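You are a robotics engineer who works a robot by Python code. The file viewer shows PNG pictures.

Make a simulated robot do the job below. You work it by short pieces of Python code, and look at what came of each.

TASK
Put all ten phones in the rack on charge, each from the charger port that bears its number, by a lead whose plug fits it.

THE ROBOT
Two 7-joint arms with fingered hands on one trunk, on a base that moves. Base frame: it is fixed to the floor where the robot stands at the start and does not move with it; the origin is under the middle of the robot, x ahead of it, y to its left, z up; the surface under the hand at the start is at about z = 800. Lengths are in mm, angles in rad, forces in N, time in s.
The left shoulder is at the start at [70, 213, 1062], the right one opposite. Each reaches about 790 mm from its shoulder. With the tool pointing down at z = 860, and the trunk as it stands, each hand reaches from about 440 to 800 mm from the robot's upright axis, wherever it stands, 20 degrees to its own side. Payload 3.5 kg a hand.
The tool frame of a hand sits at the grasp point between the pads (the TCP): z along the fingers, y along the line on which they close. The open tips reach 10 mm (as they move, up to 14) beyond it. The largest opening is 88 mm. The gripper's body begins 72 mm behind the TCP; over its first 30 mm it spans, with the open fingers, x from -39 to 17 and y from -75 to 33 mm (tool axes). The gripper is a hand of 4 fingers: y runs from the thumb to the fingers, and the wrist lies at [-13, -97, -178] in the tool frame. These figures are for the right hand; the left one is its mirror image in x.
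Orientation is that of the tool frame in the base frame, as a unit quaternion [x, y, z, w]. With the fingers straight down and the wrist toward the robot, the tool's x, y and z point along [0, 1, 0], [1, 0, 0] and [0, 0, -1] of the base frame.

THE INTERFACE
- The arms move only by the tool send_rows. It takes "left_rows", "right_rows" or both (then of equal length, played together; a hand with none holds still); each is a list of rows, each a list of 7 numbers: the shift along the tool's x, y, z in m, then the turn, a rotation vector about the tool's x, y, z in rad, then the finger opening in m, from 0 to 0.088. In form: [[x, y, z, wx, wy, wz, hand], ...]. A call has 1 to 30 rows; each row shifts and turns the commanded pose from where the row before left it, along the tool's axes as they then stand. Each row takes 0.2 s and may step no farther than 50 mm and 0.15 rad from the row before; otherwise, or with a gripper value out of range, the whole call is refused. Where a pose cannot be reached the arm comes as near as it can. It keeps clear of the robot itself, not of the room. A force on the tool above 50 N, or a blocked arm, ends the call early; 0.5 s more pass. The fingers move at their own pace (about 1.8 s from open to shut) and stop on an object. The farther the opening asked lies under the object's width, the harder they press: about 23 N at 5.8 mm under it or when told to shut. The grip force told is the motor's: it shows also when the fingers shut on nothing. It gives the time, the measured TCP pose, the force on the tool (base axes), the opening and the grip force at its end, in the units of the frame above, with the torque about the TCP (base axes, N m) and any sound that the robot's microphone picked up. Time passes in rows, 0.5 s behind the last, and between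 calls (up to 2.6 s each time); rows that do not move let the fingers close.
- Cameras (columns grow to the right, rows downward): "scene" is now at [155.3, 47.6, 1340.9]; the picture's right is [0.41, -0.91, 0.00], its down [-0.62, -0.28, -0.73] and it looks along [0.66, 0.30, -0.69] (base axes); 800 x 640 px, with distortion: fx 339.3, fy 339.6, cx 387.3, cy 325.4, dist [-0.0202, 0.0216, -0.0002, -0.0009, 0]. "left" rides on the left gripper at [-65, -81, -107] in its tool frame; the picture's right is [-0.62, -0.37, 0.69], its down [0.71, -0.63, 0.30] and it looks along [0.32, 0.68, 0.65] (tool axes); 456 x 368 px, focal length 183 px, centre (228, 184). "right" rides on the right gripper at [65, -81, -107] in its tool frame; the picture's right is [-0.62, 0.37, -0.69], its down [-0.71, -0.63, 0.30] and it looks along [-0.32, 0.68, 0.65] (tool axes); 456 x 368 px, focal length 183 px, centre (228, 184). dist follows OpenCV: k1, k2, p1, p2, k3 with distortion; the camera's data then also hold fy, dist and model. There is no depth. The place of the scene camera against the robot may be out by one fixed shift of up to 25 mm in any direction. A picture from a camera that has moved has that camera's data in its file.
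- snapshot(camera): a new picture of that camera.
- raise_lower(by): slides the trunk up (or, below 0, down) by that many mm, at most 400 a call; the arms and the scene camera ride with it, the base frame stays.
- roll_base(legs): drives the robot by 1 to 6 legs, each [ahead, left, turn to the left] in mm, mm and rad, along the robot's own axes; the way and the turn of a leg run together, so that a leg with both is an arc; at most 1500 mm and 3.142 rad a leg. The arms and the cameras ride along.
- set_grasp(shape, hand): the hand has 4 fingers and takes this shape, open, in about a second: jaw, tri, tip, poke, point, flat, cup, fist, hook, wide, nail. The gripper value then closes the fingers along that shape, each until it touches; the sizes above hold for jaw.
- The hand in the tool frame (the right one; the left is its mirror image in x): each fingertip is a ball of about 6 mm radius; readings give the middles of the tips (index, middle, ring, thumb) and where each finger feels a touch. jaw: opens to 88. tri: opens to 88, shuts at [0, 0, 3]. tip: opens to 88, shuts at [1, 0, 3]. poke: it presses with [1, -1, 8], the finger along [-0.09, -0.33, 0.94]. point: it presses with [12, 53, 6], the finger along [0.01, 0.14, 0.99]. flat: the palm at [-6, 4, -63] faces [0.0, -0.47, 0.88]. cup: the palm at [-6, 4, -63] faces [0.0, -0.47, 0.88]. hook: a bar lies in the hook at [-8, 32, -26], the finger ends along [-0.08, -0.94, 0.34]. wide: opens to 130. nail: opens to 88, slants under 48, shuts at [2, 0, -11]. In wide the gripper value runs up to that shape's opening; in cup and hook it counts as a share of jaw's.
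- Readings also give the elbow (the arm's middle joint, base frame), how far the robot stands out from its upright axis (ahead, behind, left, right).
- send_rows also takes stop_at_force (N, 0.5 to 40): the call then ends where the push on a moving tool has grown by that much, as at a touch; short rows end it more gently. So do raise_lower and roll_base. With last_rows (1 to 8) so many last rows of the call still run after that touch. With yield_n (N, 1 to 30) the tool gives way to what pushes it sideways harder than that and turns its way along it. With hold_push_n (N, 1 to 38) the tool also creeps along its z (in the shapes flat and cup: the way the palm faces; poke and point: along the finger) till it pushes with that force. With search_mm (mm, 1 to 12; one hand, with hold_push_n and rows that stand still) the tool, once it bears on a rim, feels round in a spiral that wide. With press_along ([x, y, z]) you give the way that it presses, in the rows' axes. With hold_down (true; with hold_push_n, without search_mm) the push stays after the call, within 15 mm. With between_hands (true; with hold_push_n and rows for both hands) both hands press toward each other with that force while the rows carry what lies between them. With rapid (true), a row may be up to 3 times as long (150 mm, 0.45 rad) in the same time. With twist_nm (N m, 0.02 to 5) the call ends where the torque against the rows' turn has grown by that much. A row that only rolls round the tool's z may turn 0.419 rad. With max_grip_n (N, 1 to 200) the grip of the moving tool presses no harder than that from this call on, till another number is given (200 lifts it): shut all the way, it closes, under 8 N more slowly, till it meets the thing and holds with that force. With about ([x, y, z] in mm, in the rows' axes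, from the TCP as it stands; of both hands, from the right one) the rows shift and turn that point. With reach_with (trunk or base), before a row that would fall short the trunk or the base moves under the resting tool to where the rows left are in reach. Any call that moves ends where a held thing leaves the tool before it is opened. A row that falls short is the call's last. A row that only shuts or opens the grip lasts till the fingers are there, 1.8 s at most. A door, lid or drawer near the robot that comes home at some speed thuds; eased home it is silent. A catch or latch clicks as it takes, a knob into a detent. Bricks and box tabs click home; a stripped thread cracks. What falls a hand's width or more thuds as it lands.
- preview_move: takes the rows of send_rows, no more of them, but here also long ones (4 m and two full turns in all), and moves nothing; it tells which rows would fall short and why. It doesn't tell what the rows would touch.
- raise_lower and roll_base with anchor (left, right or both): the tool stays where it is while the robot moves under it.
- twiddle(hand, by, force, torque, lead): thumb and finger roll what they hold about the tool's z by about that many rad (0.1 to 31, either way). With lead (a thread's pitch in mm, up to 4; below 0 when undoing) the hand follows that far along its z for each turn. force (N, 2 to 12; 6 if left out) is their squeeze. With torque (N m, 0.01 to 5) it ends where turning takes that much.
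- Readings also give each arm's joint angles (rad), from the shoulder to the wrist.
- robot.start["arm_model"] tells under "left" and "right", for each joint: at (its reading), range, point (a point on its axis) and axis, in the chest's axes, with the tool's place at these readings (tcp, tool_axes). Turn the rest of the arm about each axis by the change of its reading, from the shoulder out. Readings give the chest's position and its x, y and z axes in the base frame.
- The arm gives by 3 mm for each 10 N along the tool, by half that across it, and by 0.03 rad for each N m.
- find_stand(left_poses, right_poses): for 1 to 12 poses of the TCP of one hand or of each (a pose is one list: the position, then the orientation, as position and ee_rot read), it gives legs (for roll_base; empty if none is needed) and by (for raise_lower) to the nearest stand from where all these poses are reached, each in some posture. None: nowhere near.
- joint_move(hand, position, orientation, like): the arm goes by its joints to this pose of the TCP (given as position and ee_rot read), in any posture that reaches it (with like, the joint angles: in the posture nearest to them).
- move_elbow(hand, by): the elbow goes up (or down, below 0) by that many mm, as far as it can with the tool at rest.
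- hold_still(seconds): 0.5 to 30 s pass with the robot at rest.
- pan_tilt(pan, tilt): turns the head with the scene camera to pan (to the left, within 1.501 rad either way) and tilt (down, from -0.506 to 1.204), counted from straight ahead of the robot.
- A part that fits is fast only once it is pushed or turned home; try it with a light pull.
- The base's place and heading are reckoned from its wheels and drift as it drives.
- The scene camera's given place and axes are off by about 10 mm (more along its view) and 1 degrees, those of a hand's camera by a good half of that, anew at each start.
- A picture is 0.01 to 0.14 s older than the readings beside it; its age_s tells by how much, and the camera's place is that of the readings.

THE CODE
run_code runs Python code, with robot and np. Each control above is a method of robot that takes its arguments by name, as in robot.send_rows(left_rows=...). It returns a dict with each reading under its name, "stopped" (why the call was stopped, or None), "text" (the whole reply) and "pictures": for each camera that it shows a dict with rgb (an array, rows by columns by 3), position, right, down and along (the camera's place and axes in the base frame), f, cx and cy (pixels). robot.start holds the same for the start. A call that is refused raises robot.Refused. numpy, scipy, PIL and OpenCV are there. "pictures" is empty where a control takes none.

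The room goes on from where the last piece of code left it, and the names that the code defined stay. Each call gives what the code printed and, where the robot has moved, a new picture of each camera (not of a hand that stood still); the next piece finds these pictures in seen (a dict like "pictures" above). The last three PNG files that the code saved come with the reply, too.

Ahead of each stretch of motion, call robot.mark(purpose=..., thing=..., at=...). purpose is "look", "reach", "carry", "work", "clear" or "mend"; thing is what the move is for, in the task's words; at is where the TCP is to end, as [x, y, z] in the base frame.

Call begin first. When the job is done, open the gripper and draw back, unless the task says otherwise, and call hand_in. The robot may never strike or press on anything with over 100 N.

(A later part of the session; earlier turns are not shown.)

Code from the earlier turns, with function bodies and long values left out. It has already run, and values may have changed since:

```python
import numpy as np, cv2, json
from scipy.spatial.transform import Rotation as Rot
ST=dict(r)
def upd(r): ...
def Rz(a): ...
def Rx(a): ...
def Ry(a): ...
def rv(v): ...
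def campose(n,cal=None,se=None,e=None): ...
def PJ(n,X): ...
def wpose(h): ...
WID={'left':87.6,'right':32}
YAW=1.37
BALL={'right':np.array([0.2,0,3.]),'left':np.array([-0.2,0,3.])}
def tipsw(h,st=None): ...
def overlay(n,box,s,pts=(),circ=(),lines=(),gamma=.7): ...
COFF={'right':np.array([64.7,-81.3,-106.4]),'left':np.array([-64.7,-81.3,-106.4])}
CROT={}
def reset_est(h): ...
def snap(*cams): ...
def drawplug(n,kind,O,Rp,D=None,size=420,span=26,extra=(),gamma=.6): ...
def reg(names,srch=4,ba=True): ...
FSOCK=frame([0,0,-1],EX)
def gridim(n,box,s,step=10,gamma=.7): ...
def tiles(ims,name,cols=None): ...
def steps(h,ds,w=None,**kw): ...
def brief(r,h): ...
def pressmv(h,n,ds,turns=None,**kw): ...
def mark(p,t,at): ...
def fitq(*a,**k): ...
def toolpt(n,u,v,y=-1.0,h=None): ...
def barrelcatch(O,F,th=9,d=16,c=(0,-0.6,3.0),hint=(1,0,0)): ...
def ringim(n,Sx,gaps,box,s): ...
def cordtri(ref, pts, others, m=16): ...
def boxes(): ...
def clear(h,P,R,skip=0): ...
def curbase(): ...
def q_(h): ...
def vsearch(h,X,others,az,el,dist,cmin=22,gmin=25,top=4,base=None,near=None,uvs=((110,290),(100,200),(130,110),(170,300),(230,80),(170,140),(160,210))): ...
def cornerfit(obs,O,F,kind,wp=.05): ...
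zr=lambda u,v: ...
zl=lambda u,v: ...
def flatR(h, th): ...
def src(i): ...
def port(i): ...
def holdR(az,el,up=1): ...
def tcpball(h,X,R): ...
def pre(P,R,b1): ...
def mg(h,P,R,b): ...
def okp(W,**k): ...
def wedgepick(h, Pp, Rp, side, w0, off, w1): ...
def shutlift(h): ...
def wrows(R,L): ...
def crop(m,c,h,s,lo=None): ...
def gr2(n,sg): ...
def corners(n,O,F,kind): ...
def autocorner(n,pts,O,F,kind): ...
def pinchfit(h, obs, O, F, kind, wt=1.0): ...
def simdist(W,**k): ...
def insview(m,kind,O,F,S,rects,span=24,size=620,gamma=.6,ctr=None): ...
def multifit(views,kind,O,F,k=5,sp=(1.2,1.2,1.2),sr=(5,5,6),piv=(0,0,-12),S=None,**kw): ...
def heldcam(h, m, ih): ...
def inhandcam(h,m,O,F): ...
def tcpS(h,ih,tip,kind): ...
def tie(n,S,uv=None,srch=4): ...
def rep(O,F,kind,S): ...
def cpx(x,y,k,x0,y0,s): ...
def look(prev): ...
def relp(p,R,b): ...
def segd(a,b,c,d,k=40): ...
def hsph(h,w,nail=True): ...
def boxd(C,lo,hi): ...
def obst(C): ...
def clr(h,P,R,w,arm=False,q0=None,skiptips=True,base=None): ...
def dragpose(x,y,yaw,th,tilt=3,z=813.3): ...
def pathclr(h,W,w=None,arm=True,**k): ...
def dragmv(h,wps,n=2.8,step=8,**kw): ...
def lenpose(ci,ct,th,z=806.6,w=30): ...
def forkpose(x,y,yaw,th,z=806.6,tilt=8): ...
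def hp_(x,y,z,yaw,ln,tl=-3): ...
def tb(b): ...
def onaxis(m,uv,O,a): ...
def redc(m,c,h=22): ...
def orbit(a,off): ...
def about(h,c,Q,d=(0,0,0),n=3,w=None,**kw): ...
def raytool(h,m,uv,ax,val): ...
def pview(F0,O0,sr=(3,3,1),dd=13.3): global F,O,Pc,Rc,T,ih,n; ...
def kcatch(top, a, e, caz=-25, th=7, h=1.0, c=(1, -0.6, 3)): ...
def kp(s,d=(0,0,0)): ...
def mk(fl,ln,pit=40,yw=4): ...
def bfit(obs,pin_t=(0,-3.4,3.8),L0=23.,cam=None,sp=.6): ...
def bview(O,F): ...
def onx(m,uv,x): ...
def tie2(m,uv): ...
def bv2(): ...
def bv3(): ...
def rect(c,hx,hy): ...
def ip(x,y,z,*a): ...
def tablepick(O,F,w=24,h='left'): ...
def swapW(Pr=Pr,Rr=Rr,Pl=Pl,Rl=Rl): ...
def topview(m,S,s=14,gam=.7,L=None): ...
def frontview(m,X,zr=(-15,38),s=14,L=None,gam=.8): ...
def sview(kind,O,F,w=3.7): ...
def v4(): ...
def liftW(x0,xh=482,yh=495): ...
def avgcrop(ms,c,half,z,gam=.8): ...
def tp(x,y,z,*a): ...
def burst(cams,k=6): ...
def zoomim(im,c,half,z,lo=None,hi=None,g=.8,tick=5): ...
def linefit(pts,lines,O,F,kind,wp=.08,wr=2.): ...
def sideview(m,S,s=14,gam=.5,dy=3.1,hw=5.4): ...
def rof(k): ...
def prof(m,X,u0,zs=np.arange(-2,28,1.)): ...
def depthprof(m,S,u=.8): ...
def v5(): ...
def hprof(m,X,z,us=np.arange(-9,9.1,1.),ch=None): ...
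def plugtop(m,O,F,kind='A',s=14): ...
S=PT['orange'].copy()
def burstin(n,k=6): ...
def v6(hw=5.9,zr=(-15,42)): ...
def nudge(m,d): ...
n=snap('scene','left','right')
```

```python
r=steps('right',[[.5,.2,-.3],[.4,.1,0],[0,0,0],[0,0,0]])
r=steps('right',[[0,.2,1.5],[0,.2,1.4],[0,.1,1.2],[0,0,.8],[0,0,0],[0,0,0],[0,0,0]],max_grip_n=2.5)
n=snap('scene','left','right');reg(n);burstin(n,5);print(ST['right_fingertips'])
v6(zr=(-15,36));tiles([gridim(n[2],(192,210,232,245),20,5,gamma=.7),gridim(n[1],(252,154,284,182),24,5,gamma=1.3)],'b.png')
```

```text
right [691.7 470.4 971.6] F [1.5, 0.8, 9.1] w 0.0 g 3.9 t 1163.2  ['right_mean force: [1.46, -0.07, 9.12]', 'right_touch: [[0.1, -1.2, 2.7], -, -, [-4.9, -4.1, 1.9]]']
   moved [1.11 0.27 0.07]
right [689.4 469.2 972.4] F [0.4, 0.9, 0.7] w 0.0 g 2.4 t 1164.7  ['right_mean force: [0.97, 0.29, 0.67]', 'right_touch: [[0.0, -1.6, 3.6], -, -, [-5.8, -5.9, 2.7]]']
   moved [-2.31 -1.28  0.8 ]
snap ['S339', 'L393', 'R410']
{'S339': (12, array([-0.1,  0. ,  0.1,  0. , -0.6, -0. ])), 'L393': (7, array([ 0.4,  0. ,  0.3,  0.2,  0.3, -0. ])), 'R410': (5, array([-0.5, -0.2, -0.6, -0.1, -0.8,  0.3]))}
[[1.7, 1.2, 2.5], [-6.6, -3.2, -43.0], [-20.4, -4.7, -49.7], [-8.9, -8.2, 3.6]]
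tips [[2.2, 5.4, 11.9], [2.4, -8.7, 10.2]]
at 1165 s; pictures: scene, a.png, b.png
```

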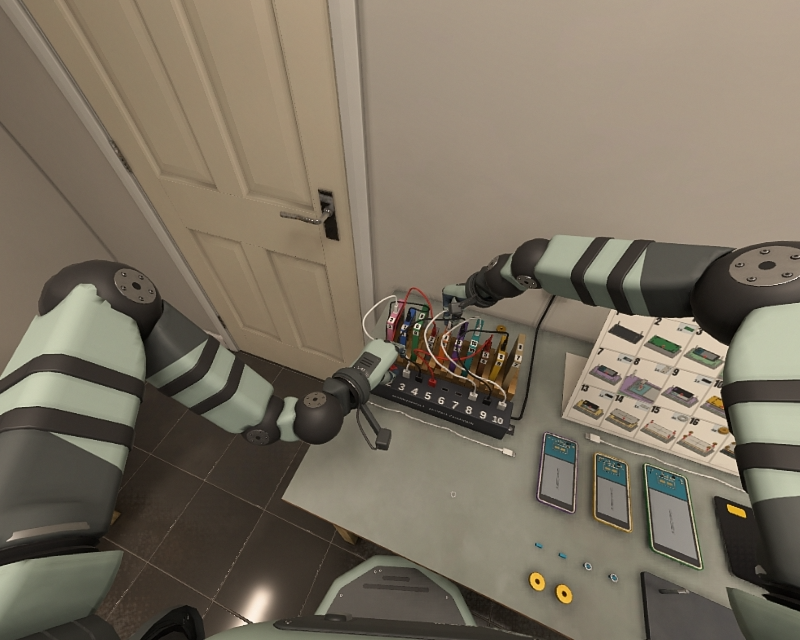

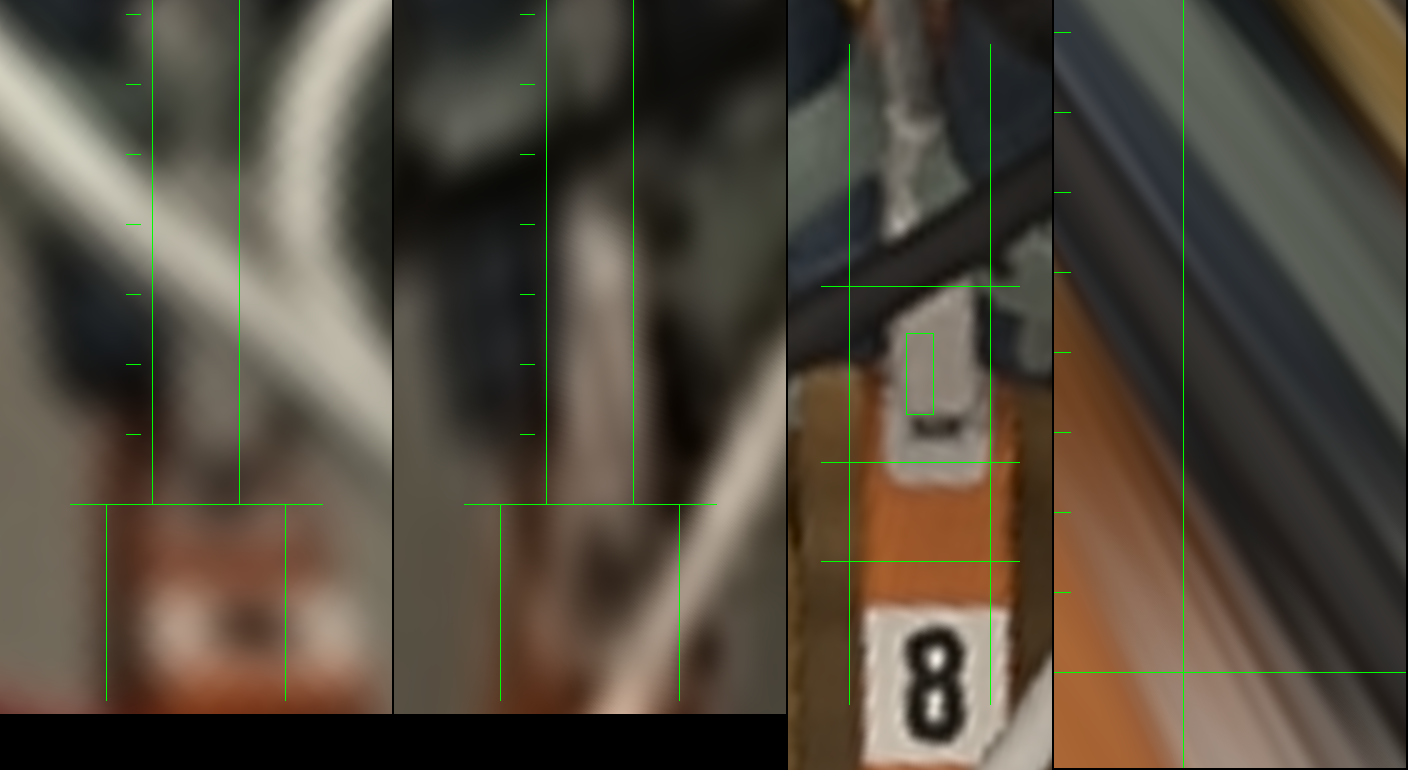

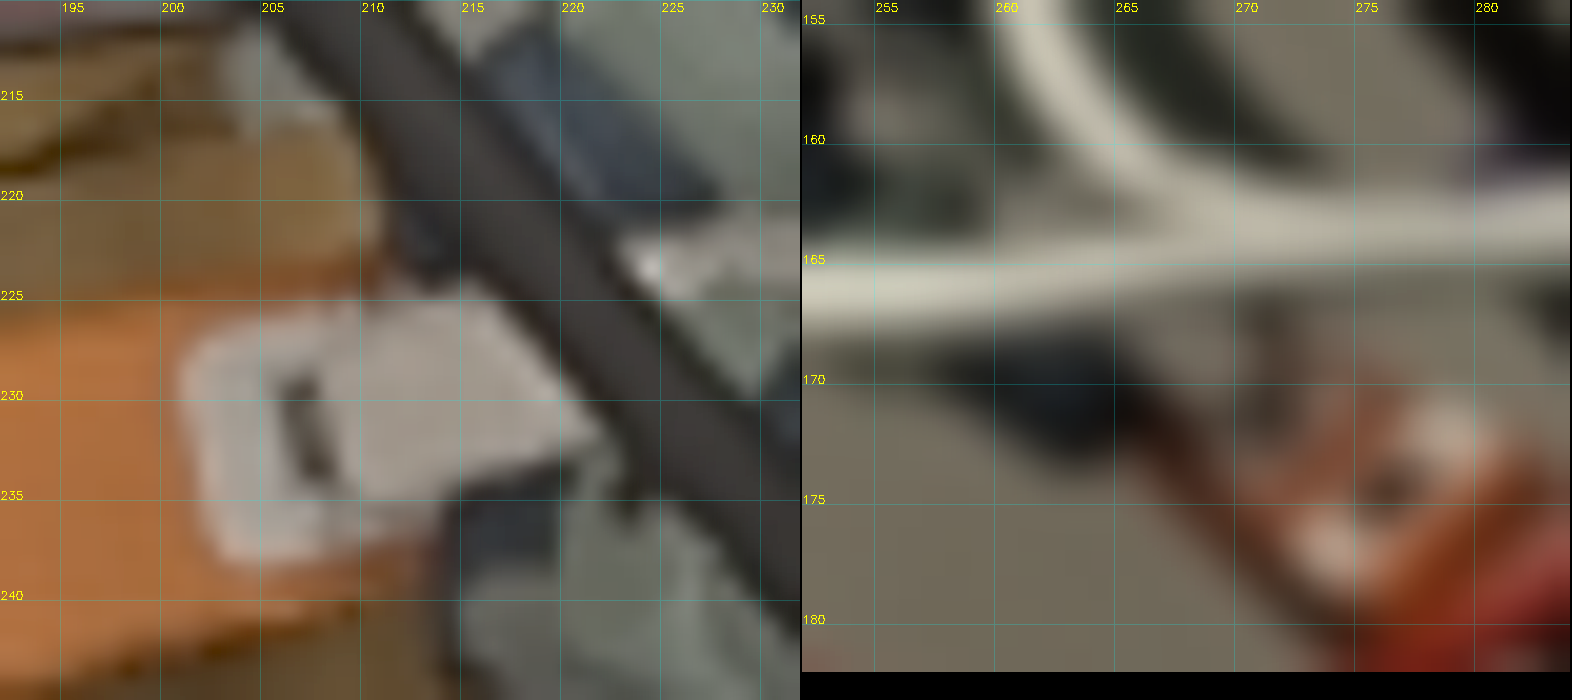

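```python
r=steps('right',[[.3,.3,.5],[.3,.3,.5],[0,0,0],[0,0,0],[0,0,0],[0,0,0]])
n=snap('scene','left','right');reg(n);burstin(n,5);print(ST['right_fingertips'])
v6(zr=(-15,36));tiles([gridim(n[2],(192,210,232,245),20,5,gamma=.7),gridim(n[1],(252,154,284,182),24,5,gamma=1.3)],'b.png')
```

```text
right [689.9 469.3 972.5] F [0.8, -0.6, -0.3] w 0.0 g 2.8 t 1166.0  ['right_mean force: [0.29, 0.17, -0.35]', 'right_touch: [[0.1, -1.0, 3.2], -, -, [-4.6, -5.3, 2.1]]']
   moved [-0.61 -0.85 -0.04]
snap ['S340', 'L394', 'R411']
{'S340': (12, array([-0.1,  0. ,  0.1,  0. , -0.6, -0.1])), 'L394': (7, array([ 0.5,  0.1,  0.3,  0.1,  0.3, -0.1])), 'R411': (4, array([-0. , -0.9,  0.1,  0.8,  0. ,  0.7]))}
[[1.7, 1.2, 2.5], [-6.6, -3.2, -43.0], [-20.4, -4.7, -49.7], [-8.9, -8.9, 3.4]]
tips [[1.6, 4.6, 11.9], [1.3, -10.0, 10.4]]
at 1166 s; pictures: scene, a.png, b.png
```

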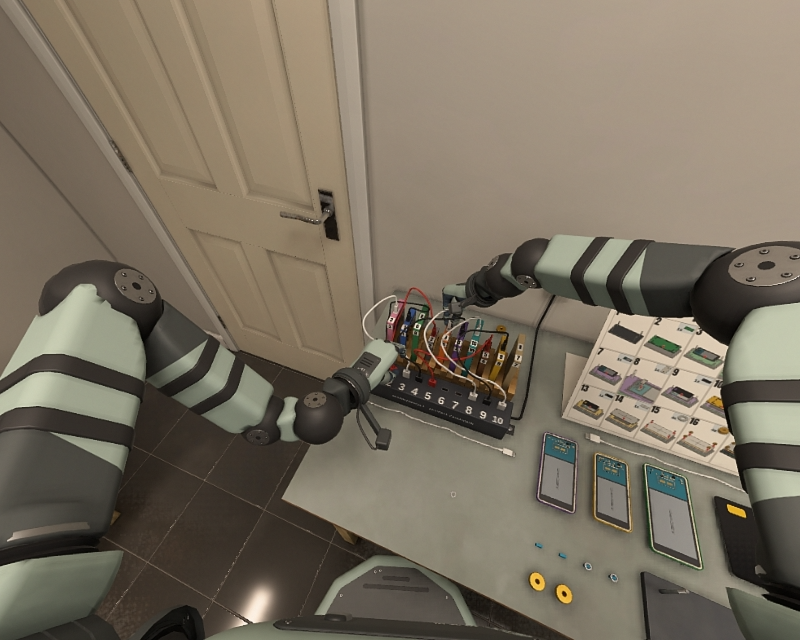

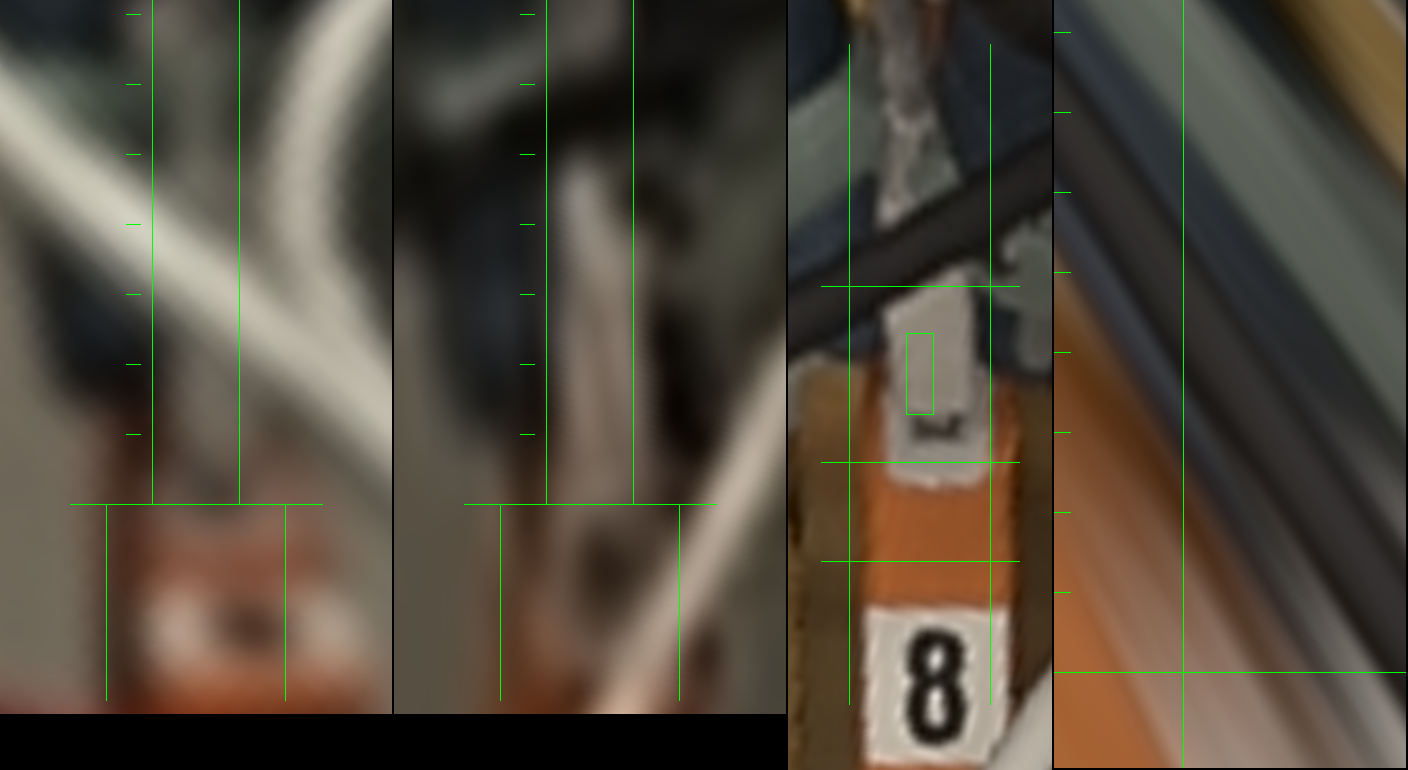

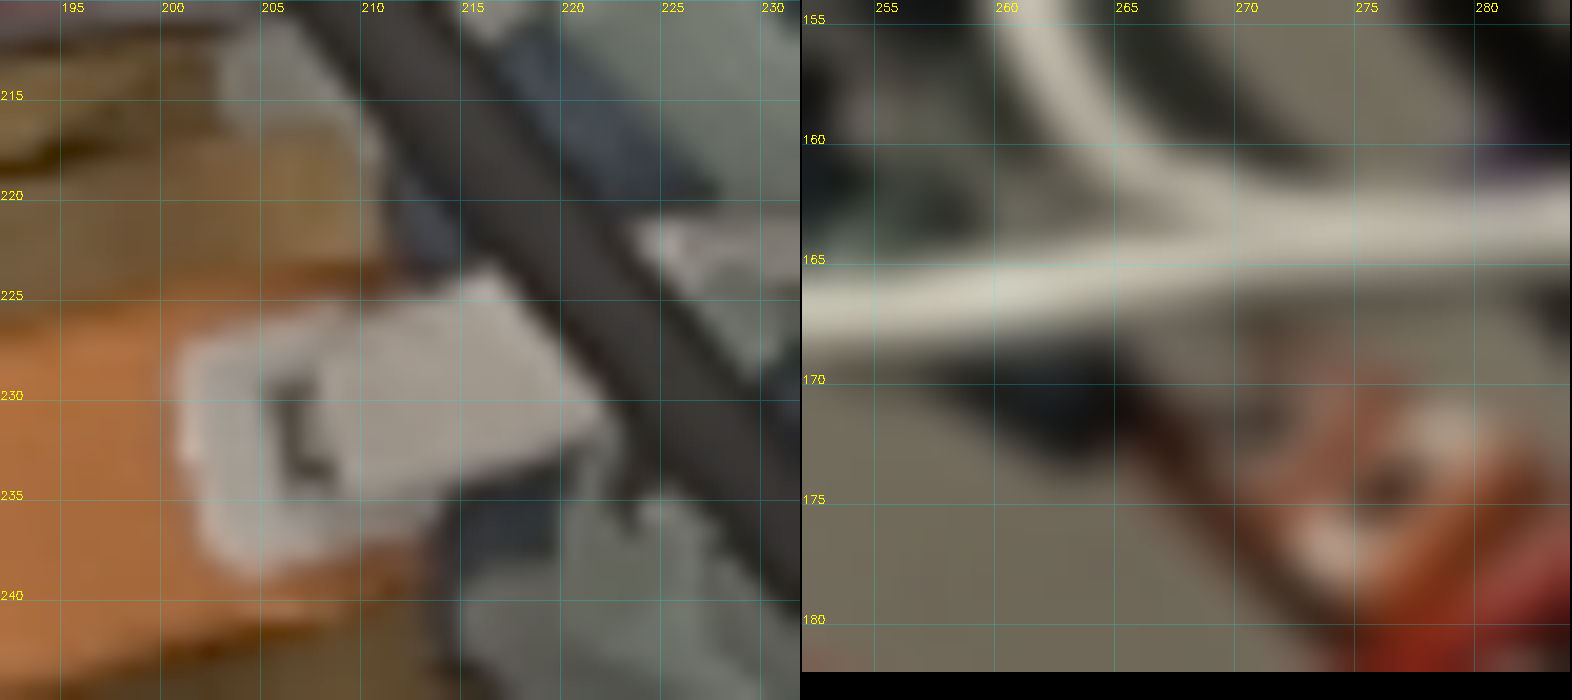

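```python
r=steps('right',[[0,.1,.6]]+[[0,0,0]]*6)
n=snap('scene','left','right');reg(n);burstin(n,5);print(ST['right_fingertips'])
v6(zr=(-15,36));tiles([gridim(n[2],(192,210,232,245),20,5,gamma=.7),gridim(n[1],(252,154,284,182),24,5,gamma=1.3)],'b.png')
```

```text
right [689.7 469.9 973.2] F [-1.2, 0.5, -2.2] w 0.0 g 2.4 t 1167.5  ['right_mean force: [0.18, -0.15, -1.55]', 'right_touch: [[-0.5, -1.3, 3.6], -, -, [-4.7, -6.5, 1.9]]']
   moved [-0.2  0.6  0.7]
snap ['S341', 'L395', 'R412']
{'S341': (12, array([-0.1,  0. ,  0. , -0. , -0.5, -0.1])), 'L395': (7, array([ 0.5,  0.1,  0.4,  0.2,  0.3, -0.1])), 'R412': (4, array([ 0.1,  0.2, -0.2, -0.4,  0.1,  0.1]))}
[[1.7, 1.2, 2.5], [-6.6, -3.2, -43.0], [-20.4, -4.7, -49.7], [-8.9, -8.9, 3.4]]
tips [[1.6, 5.8, 12.4], [1.3, -8.8, 11.0]]
at 1168 s; pictures: scene, a.png, b.png
```

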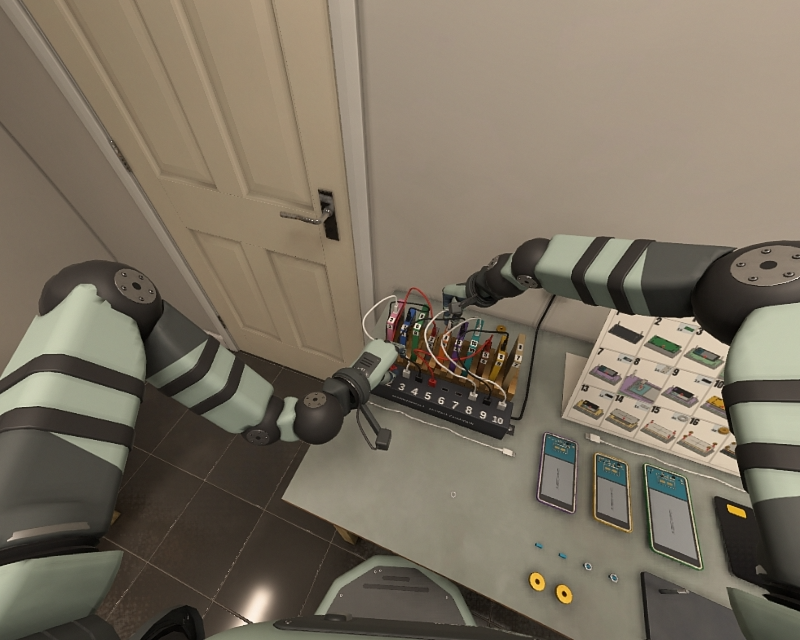

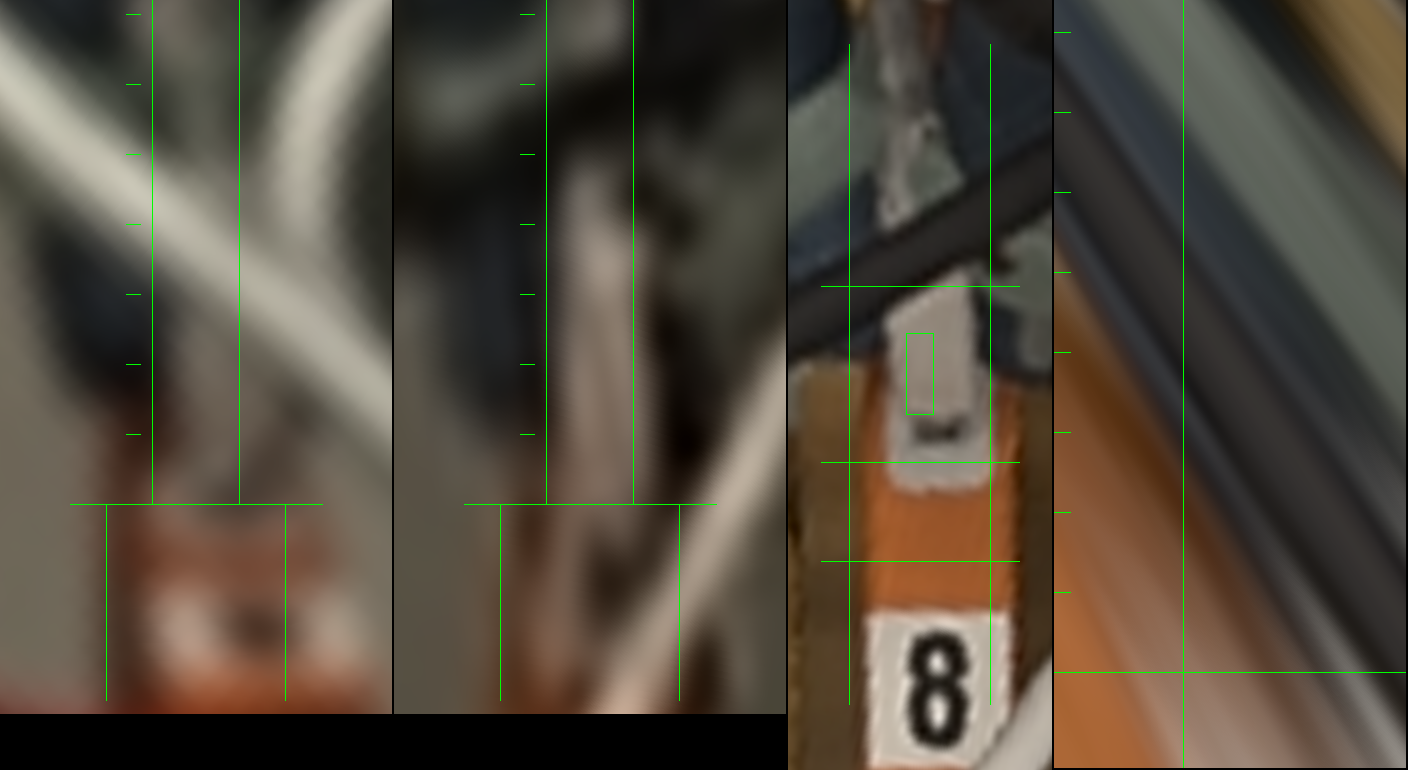

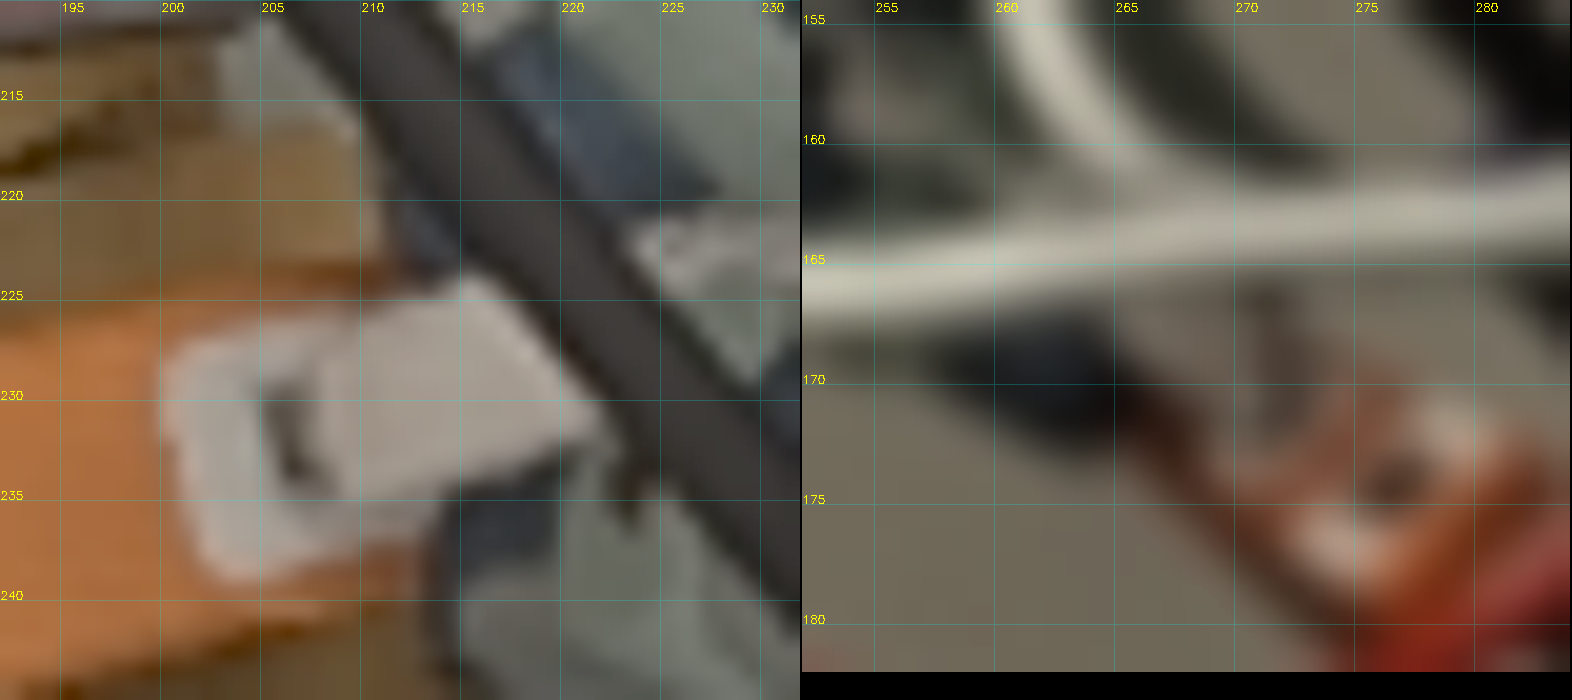

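```python
R0=Rz(YAW)@np.array([[-.97,0,-.243],[0,1,0],[.243,0,-.97]]);R0=Rot.from_matrix(R0).as_matrix()
Cg=S+[-.2,-.8,17.3];Pg=Cg-R0@BALL['right'];print(Pg,BALL['right'],clr('right',Pg,R0,16,arm=True))
mark('mend','phone plug for phone 8',Pg)
r=pressmv('right',2,[[0,0,-1.5],[-.3,0,-.6]]+[[-.3,0,0]]*3+[[0,0,0]],turns=[(0,0,0)]+[(0,0,4.2)]*4+[(0,0,0)],max_grip_n=1.6)
print(ST['right_fingertips'],(tipsw('right')[[0,3]]-S).round(1).tolist())
P,R=wpose('right');print(np.degrees(Rot.from_matrix(R0@R.T).as_rotvec()),Pg-P)
n=snap('scene','left','right');reg(n);burstin(n,5)
v6(zr=(-15,36))
```

```text
[688.33 466.1  978.46] [0.2 0.  3. ] (23, {}, 0.64)
right [689.8 470.9 971.1] F [1.3, 0.1, 1.9] w 0.0 g 2.0 t 1168.9  ['right_touch: [[1.0, -1.7, 3.5], -, -, [-4.6, -7.2, 3.2]]']
   moved [-0.07  0.38 -1.93]
[[2.7, 0.6, 2.8], [-7.1, -2.9, -41.8], [-20.4, -4.7, -49.7], [-6.4, -10.0, 2.4]] [[-0.3, 5.8, 10.4], [2.4, -7.9, 10.6]]
[ 7.58  3.26 30.3 ] [-1.52 -4.77  7.36]
snap ['S342', 'L396', 'R413']
{'S342': (12, array([-0.1,  0. ,  0. ,  0. , -0.6, -0. ])), 'L396': (7, array([ 0.5,  0.1,  0.3,  0.1,  0.3, -0.1])), 'R413': (2, array([-0.4, -0.4, -0.4,  0.2, -0.6,  0.4]))}
tips [[-0.3, 5.8, 10.4], [2.4, -7.9, 10.6]]
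at 1169 s; pictures: scene, right, a.png
```

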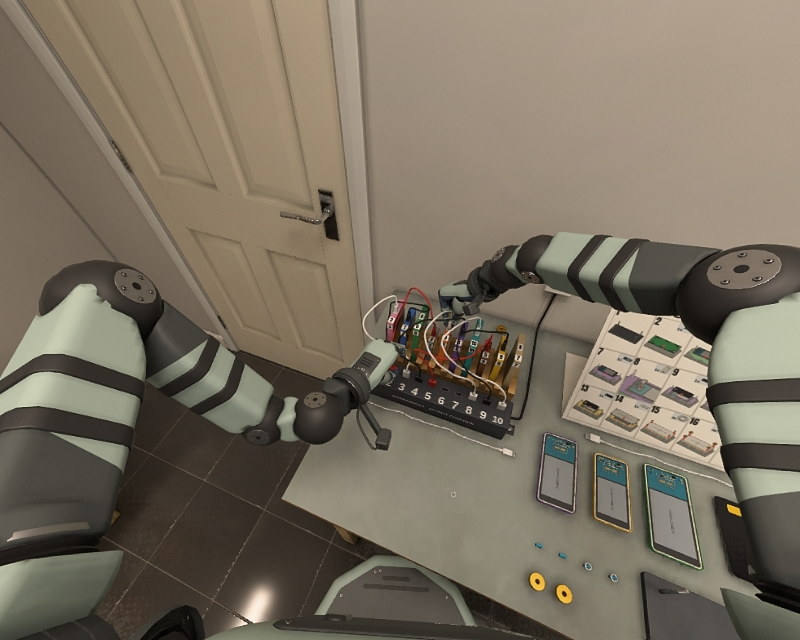

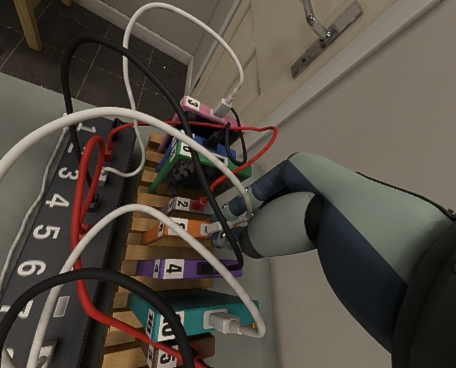

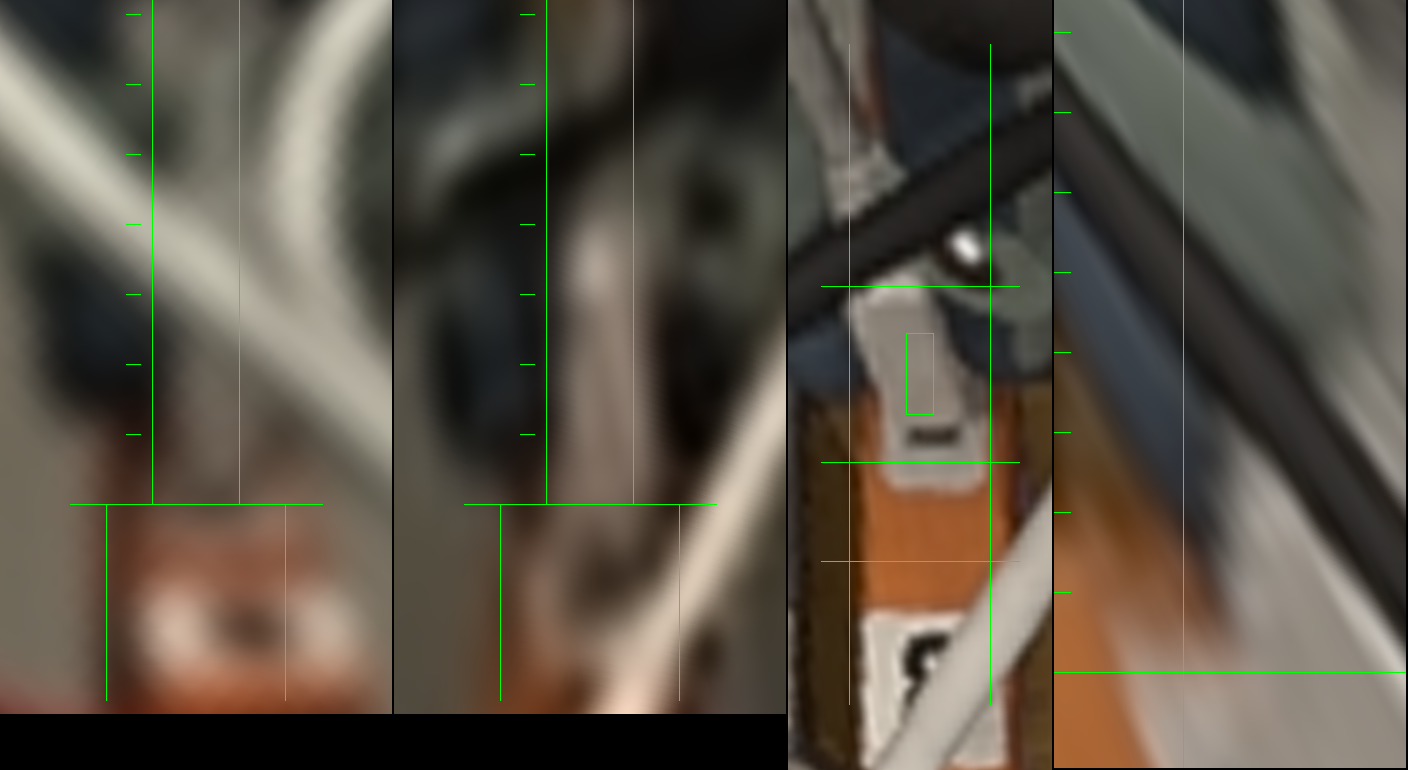

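```python
P,R=wpose('right');Cg=S+[-.6,-1,16.8];Pg=Cg-R0@BALL['right'];dr=Rot.from_matrix(R0@R.T).as_rotvec();rows=[];Pp,Rp=P,R
for fy,fz,fr in[(.45,.1,.2),(.8,.25,.42),(1,.55,.65),(1,.85,.86),(1,1,1),(1,1,1)]:
    Pn=P+(Pg-P)*[fr,fy,fz];Rn=rv(dr*fr)@R;rows.append([*map(float,Rp.T@(Pn-Pp)/1000),*map(float,Rot.from_matrix(Rp.T@Rn).as_rotvec()),.014]);Pp,Rp=Pn,Rn
r=upd(robot.send_rows(right_rows=rows));WID['right']=14;reset_est('right');brief(r,'right')
n=snap('scene','left','right');reg(n);burstin(n,5);print(ST['right_fingertips'])
v6(zr=(-15,36));tiles([gridim(n[2],(185,200,240,250),16,5,gamma=.7),gridim(n[1],(252,154,284,182),24,5,gamma=1.3)],'b.png')
```

```text
right [686.6 465.1 976.1] F [-0.7, 0.2, 0.8] w 15.1 g 0.1 t 1170.5  []
snap ['S343', 'L397', 'R414']
{'S343': (12, array([-0.1,  0. ,  0.1, -0. , -0.5,  0. ])), 'L397': (7, array([0.4, 0.2, 0.3, 0.1, 0.3, 0.1])), 'R414': (0, array([0., 0., 0., 0., 0., 0.]))}
[[-0.1, 12.7, 4.2], [-7.2, -2.4, -39.5], [-20.8, -6.1, -47.2], [1.5, -14.6, 0.7]]
tips [[-1.7, 11.2, 14.3], [-1.6, -16.1, 18.0]]
at 1171 s; pictures: scene, right, a.png, b.png
```

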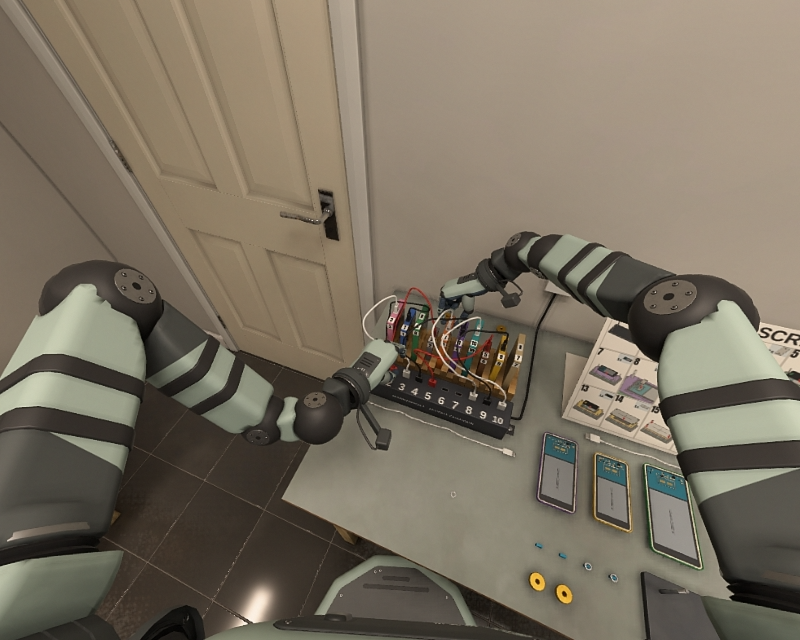

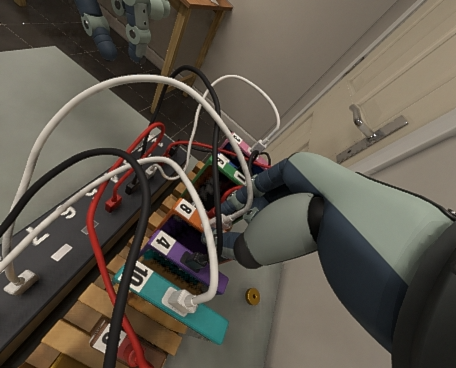

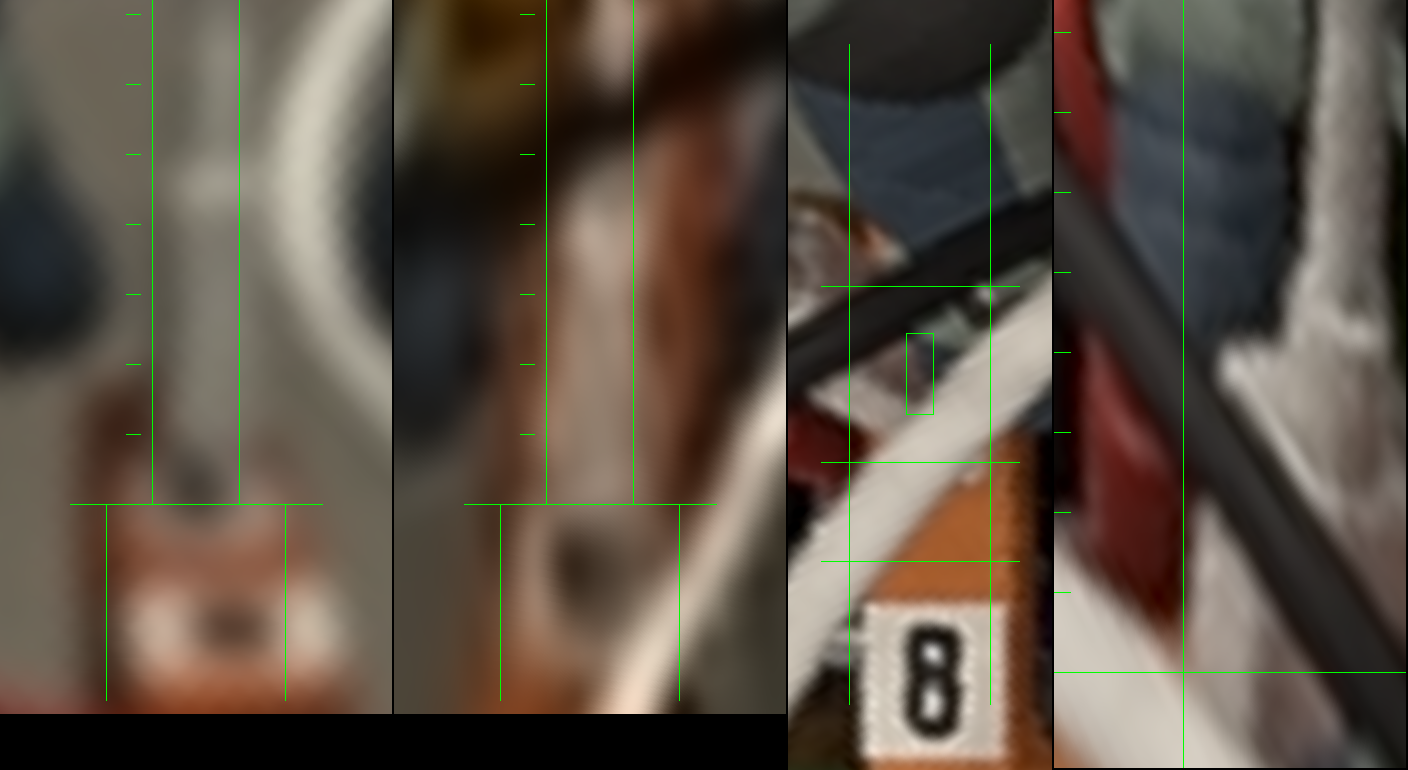

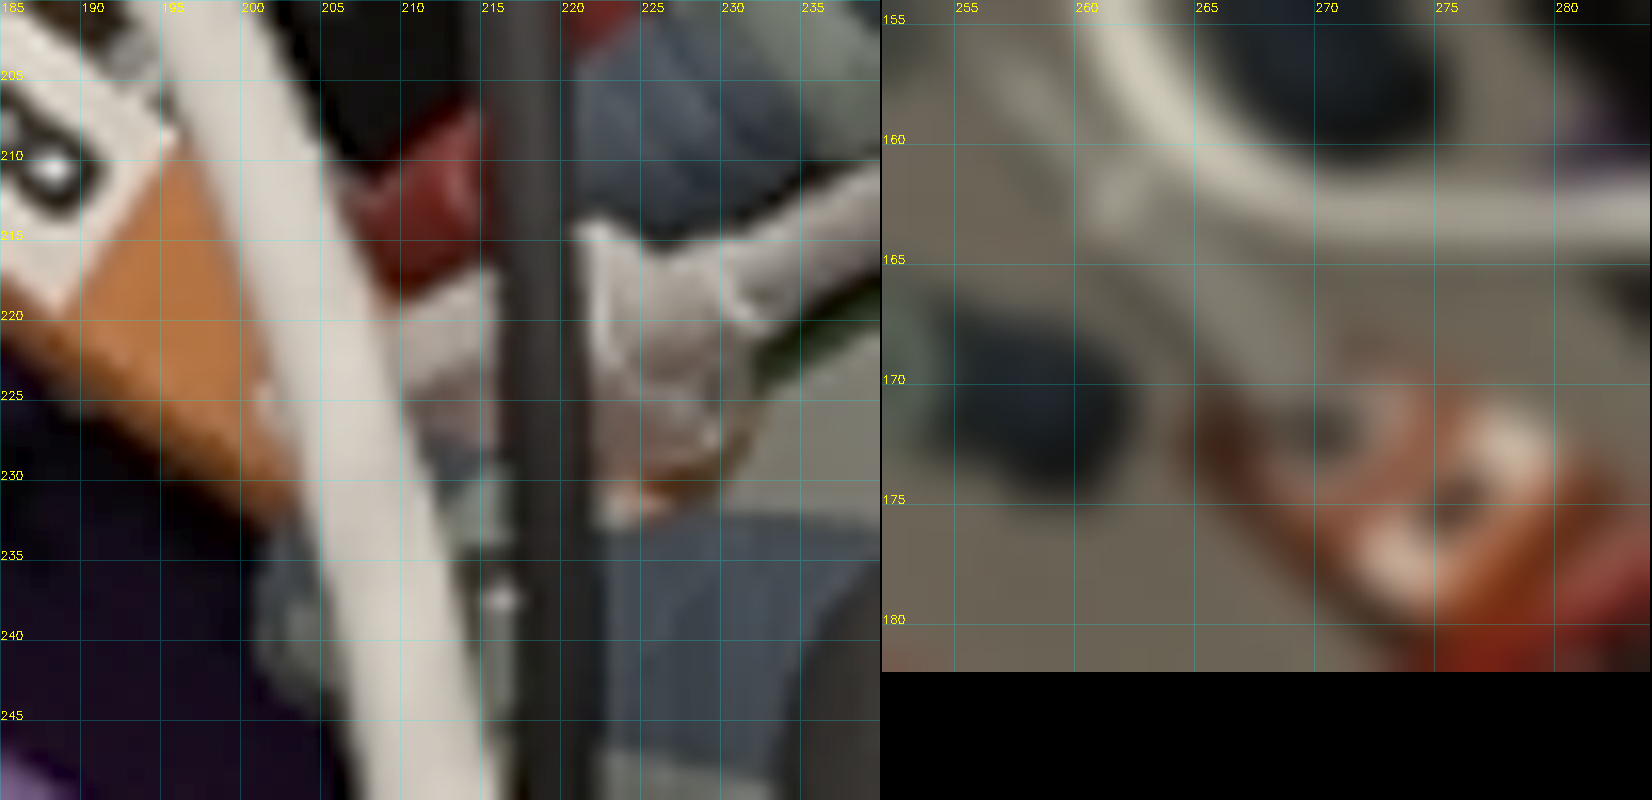

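```python
nudge(n[2],[0,1.0,0])
F0=Rx(3)@Ry(3)@FSOCK;O0=S+[-.3,-.3,-2.7]-6.5*F0[:,2]
for m in n: print(corners(m,O0,F0,'C'))
pts=[(n[2],(-1,-1,1),(221.6,214.6)),(n[2],(1,1,1),(229.7,228.8)),(n[1],('p',-5.2,0,-19.3),(261.8,162.4)),(n[2],('p',0,0,6.5),tuple(PJ(n[2],S+[-.3,-.3,-2.7]))),(n[0],('p',0,0,6.5),tuple(PJ(n[0],S+[-.3,-.3,-2.7])))]
lines=[(n[2],(-1,-1,0),(-1,-1,1),(210,219.1)),(n[2],(-1,-1,0),(-1,-1,1),(215,217)),(n[2],(-1,1,0),(-1,1,1),(213,224.2)),(n[1],('p',-5.2,0,0),('p',-5.2,0,-19),(268,168.8))]
O2,F2=linefit(pts,lines,O0,F0,'C',wp=.1,wr=1.5);rep(O2,F2,'C',S)
Rc,t=campose(n[2]);Rr=Rc@CROT['right'].T;Pc=t-Rr@COFF['right'];print(Pc,wpose('right')[0]);ihc=inhandcam('right',n[2],O2,F2)
print('plug pinch point in tool',ihc[0]-13.5*ihc[1][:,2],'yaw',np.degrees(np.arctan2(ihc[1][1,0],abs(ihc[1][0,0]))))
tiles([drawplug(m,'C',O2,F2,size=400,span=20,gamma=1.) for m in n],'a.png')
```

```text
{(1, 1, 1): [453.0, 318.9], (1, 1, 0): [451.2, 325.0], (1, -1, 1): [450.2, 318.0], (1, -1, 0): [448.4, 324.1], (-1, 1, 1): [451.6, 322.8], (-1, 1, 0): [449.8, 328.9], (-1, -1, 1): [448.8, 321.9], (-1, -1, 0): [447.0, 328.0]}
{(1, 1, 1): [262.4, 160.3], (1, 1, 0): [270.3, 169.0], (1, -1, 1): [259.5, 162.9], (1, -1, 0): [267.4, 171.6], (-1, 1, 1): [263.7, 160.6], (-1, 1, 0): [271.9, 169.7], (-1, -1, 1): [260.8, 163.3], (-1, -1, 0): [269.0, 172.3]}
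{(1, 1, 1): [230.2, 229.0], (1, 1, 0): [217.5, 234.2], (1, -1, 1): [233.3, 222.6], (1, -1, 0): [220.6, 228.3], (-1, 1, 1): [218.5, 219.7], (-1, 1, 0): [206.8, 225.9], (-1, -1, 1): [221.9, 213.4], (-1, -1, 0): [210.2, 220.0]}
res [ 0.1 -0.1  0.3 -0.3  0.8 -0.2 -0.3 -0.6 -0.3  0.2 -1.1 -0.8  1.  -0.3]
tip [-0.68  0.24 -3.2 ] tilt [-4.1  4.2] yaw 3.4
[686.8  468.95 977.2 ] [687.2  465.44 976.64]
plug pinch point in tool [-1.99 -3.33  1.76] yaw 3.37133985251526
at 1171 s; pictures: a.png
```

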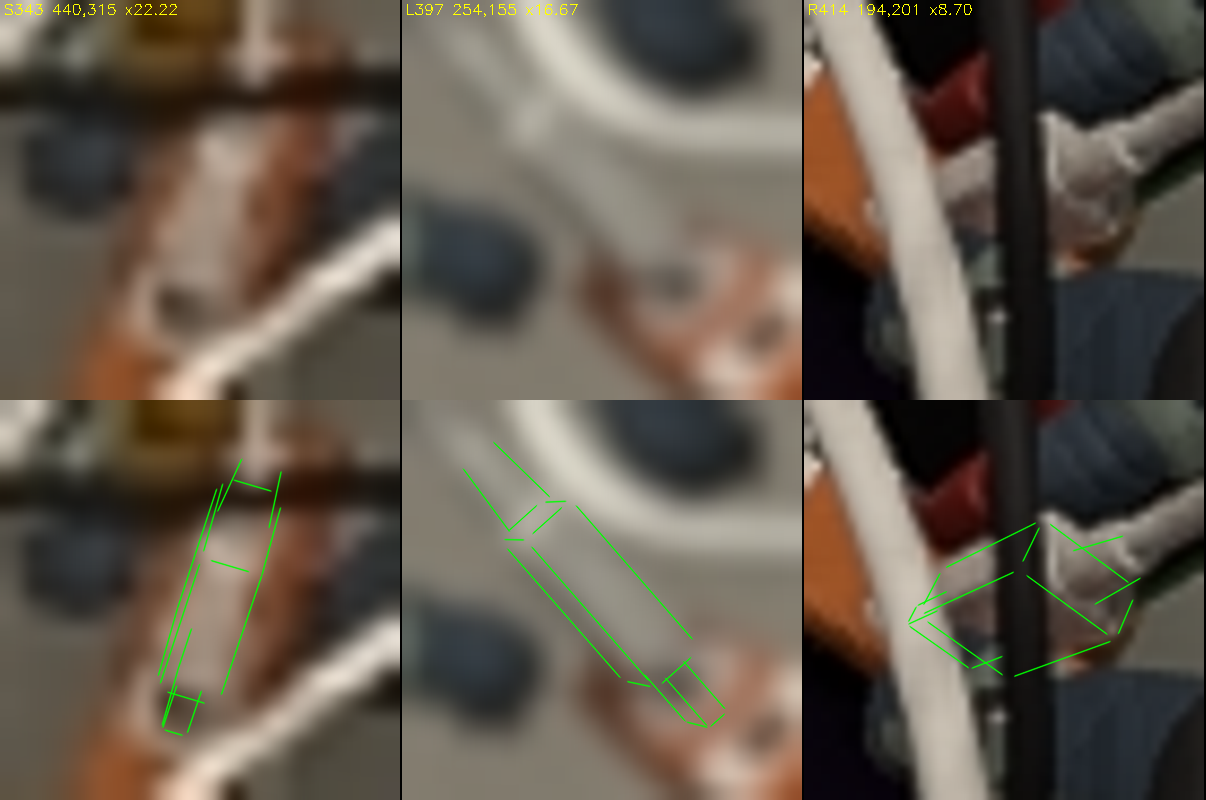

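```python
c=O2-13.5*F2[:,2];T=tipsw('right')[[0,3]];print((c-S).round(1),(T.mean(0)-S).round(1))
d=c-T.mean(0)+[-.2,-.5,0];print(d)
r=steps('right',[d*.5,d*.5,[0,0,0]])
print((tipsw('right')[[0,3]]-S).round(1).tolist())
n=snap('scene','left','right');reg(n);burstin(n,4)
tiles([overlay(n[2],(185,190,250,255),12,circ=[(p,6) for p in tipsw('right')[[0,3]]]+[(c,1)],gamma=.7)],'b.png');v6(zr=(-15,36))
```

```text
[ 0.8 -1.2 16.7] [-1.7 -2.4 16.1]
[2.22 0.71 0.55]
right [688.6 467.6 977.2] F [0.0, -0.4, -0.6] w 14.6 g 0.0 t 1171.2  []
   moved [1.42 2.14 0.56]
[[-0.2, 13.4, 14.8], [0.8, -13.4, 17.3]]
snap ['S344', 'L398', 'R415']
{'S344': (12, array([-0.1,  0. ,  0.1, -0. , -0.5, -0. ])), 'L398': (7, array([ 0.5,  0.1,  0.3,  0.1,  0.3, -0. ])), 'R415': (0, array([0., 0., 0., 0., 0., 0.]))}
tips [[0.0, 13.3, 15.3], [1.1, -13.5, 17.8]]
at 1171 s; pictures: scene, b.png, a.png
```

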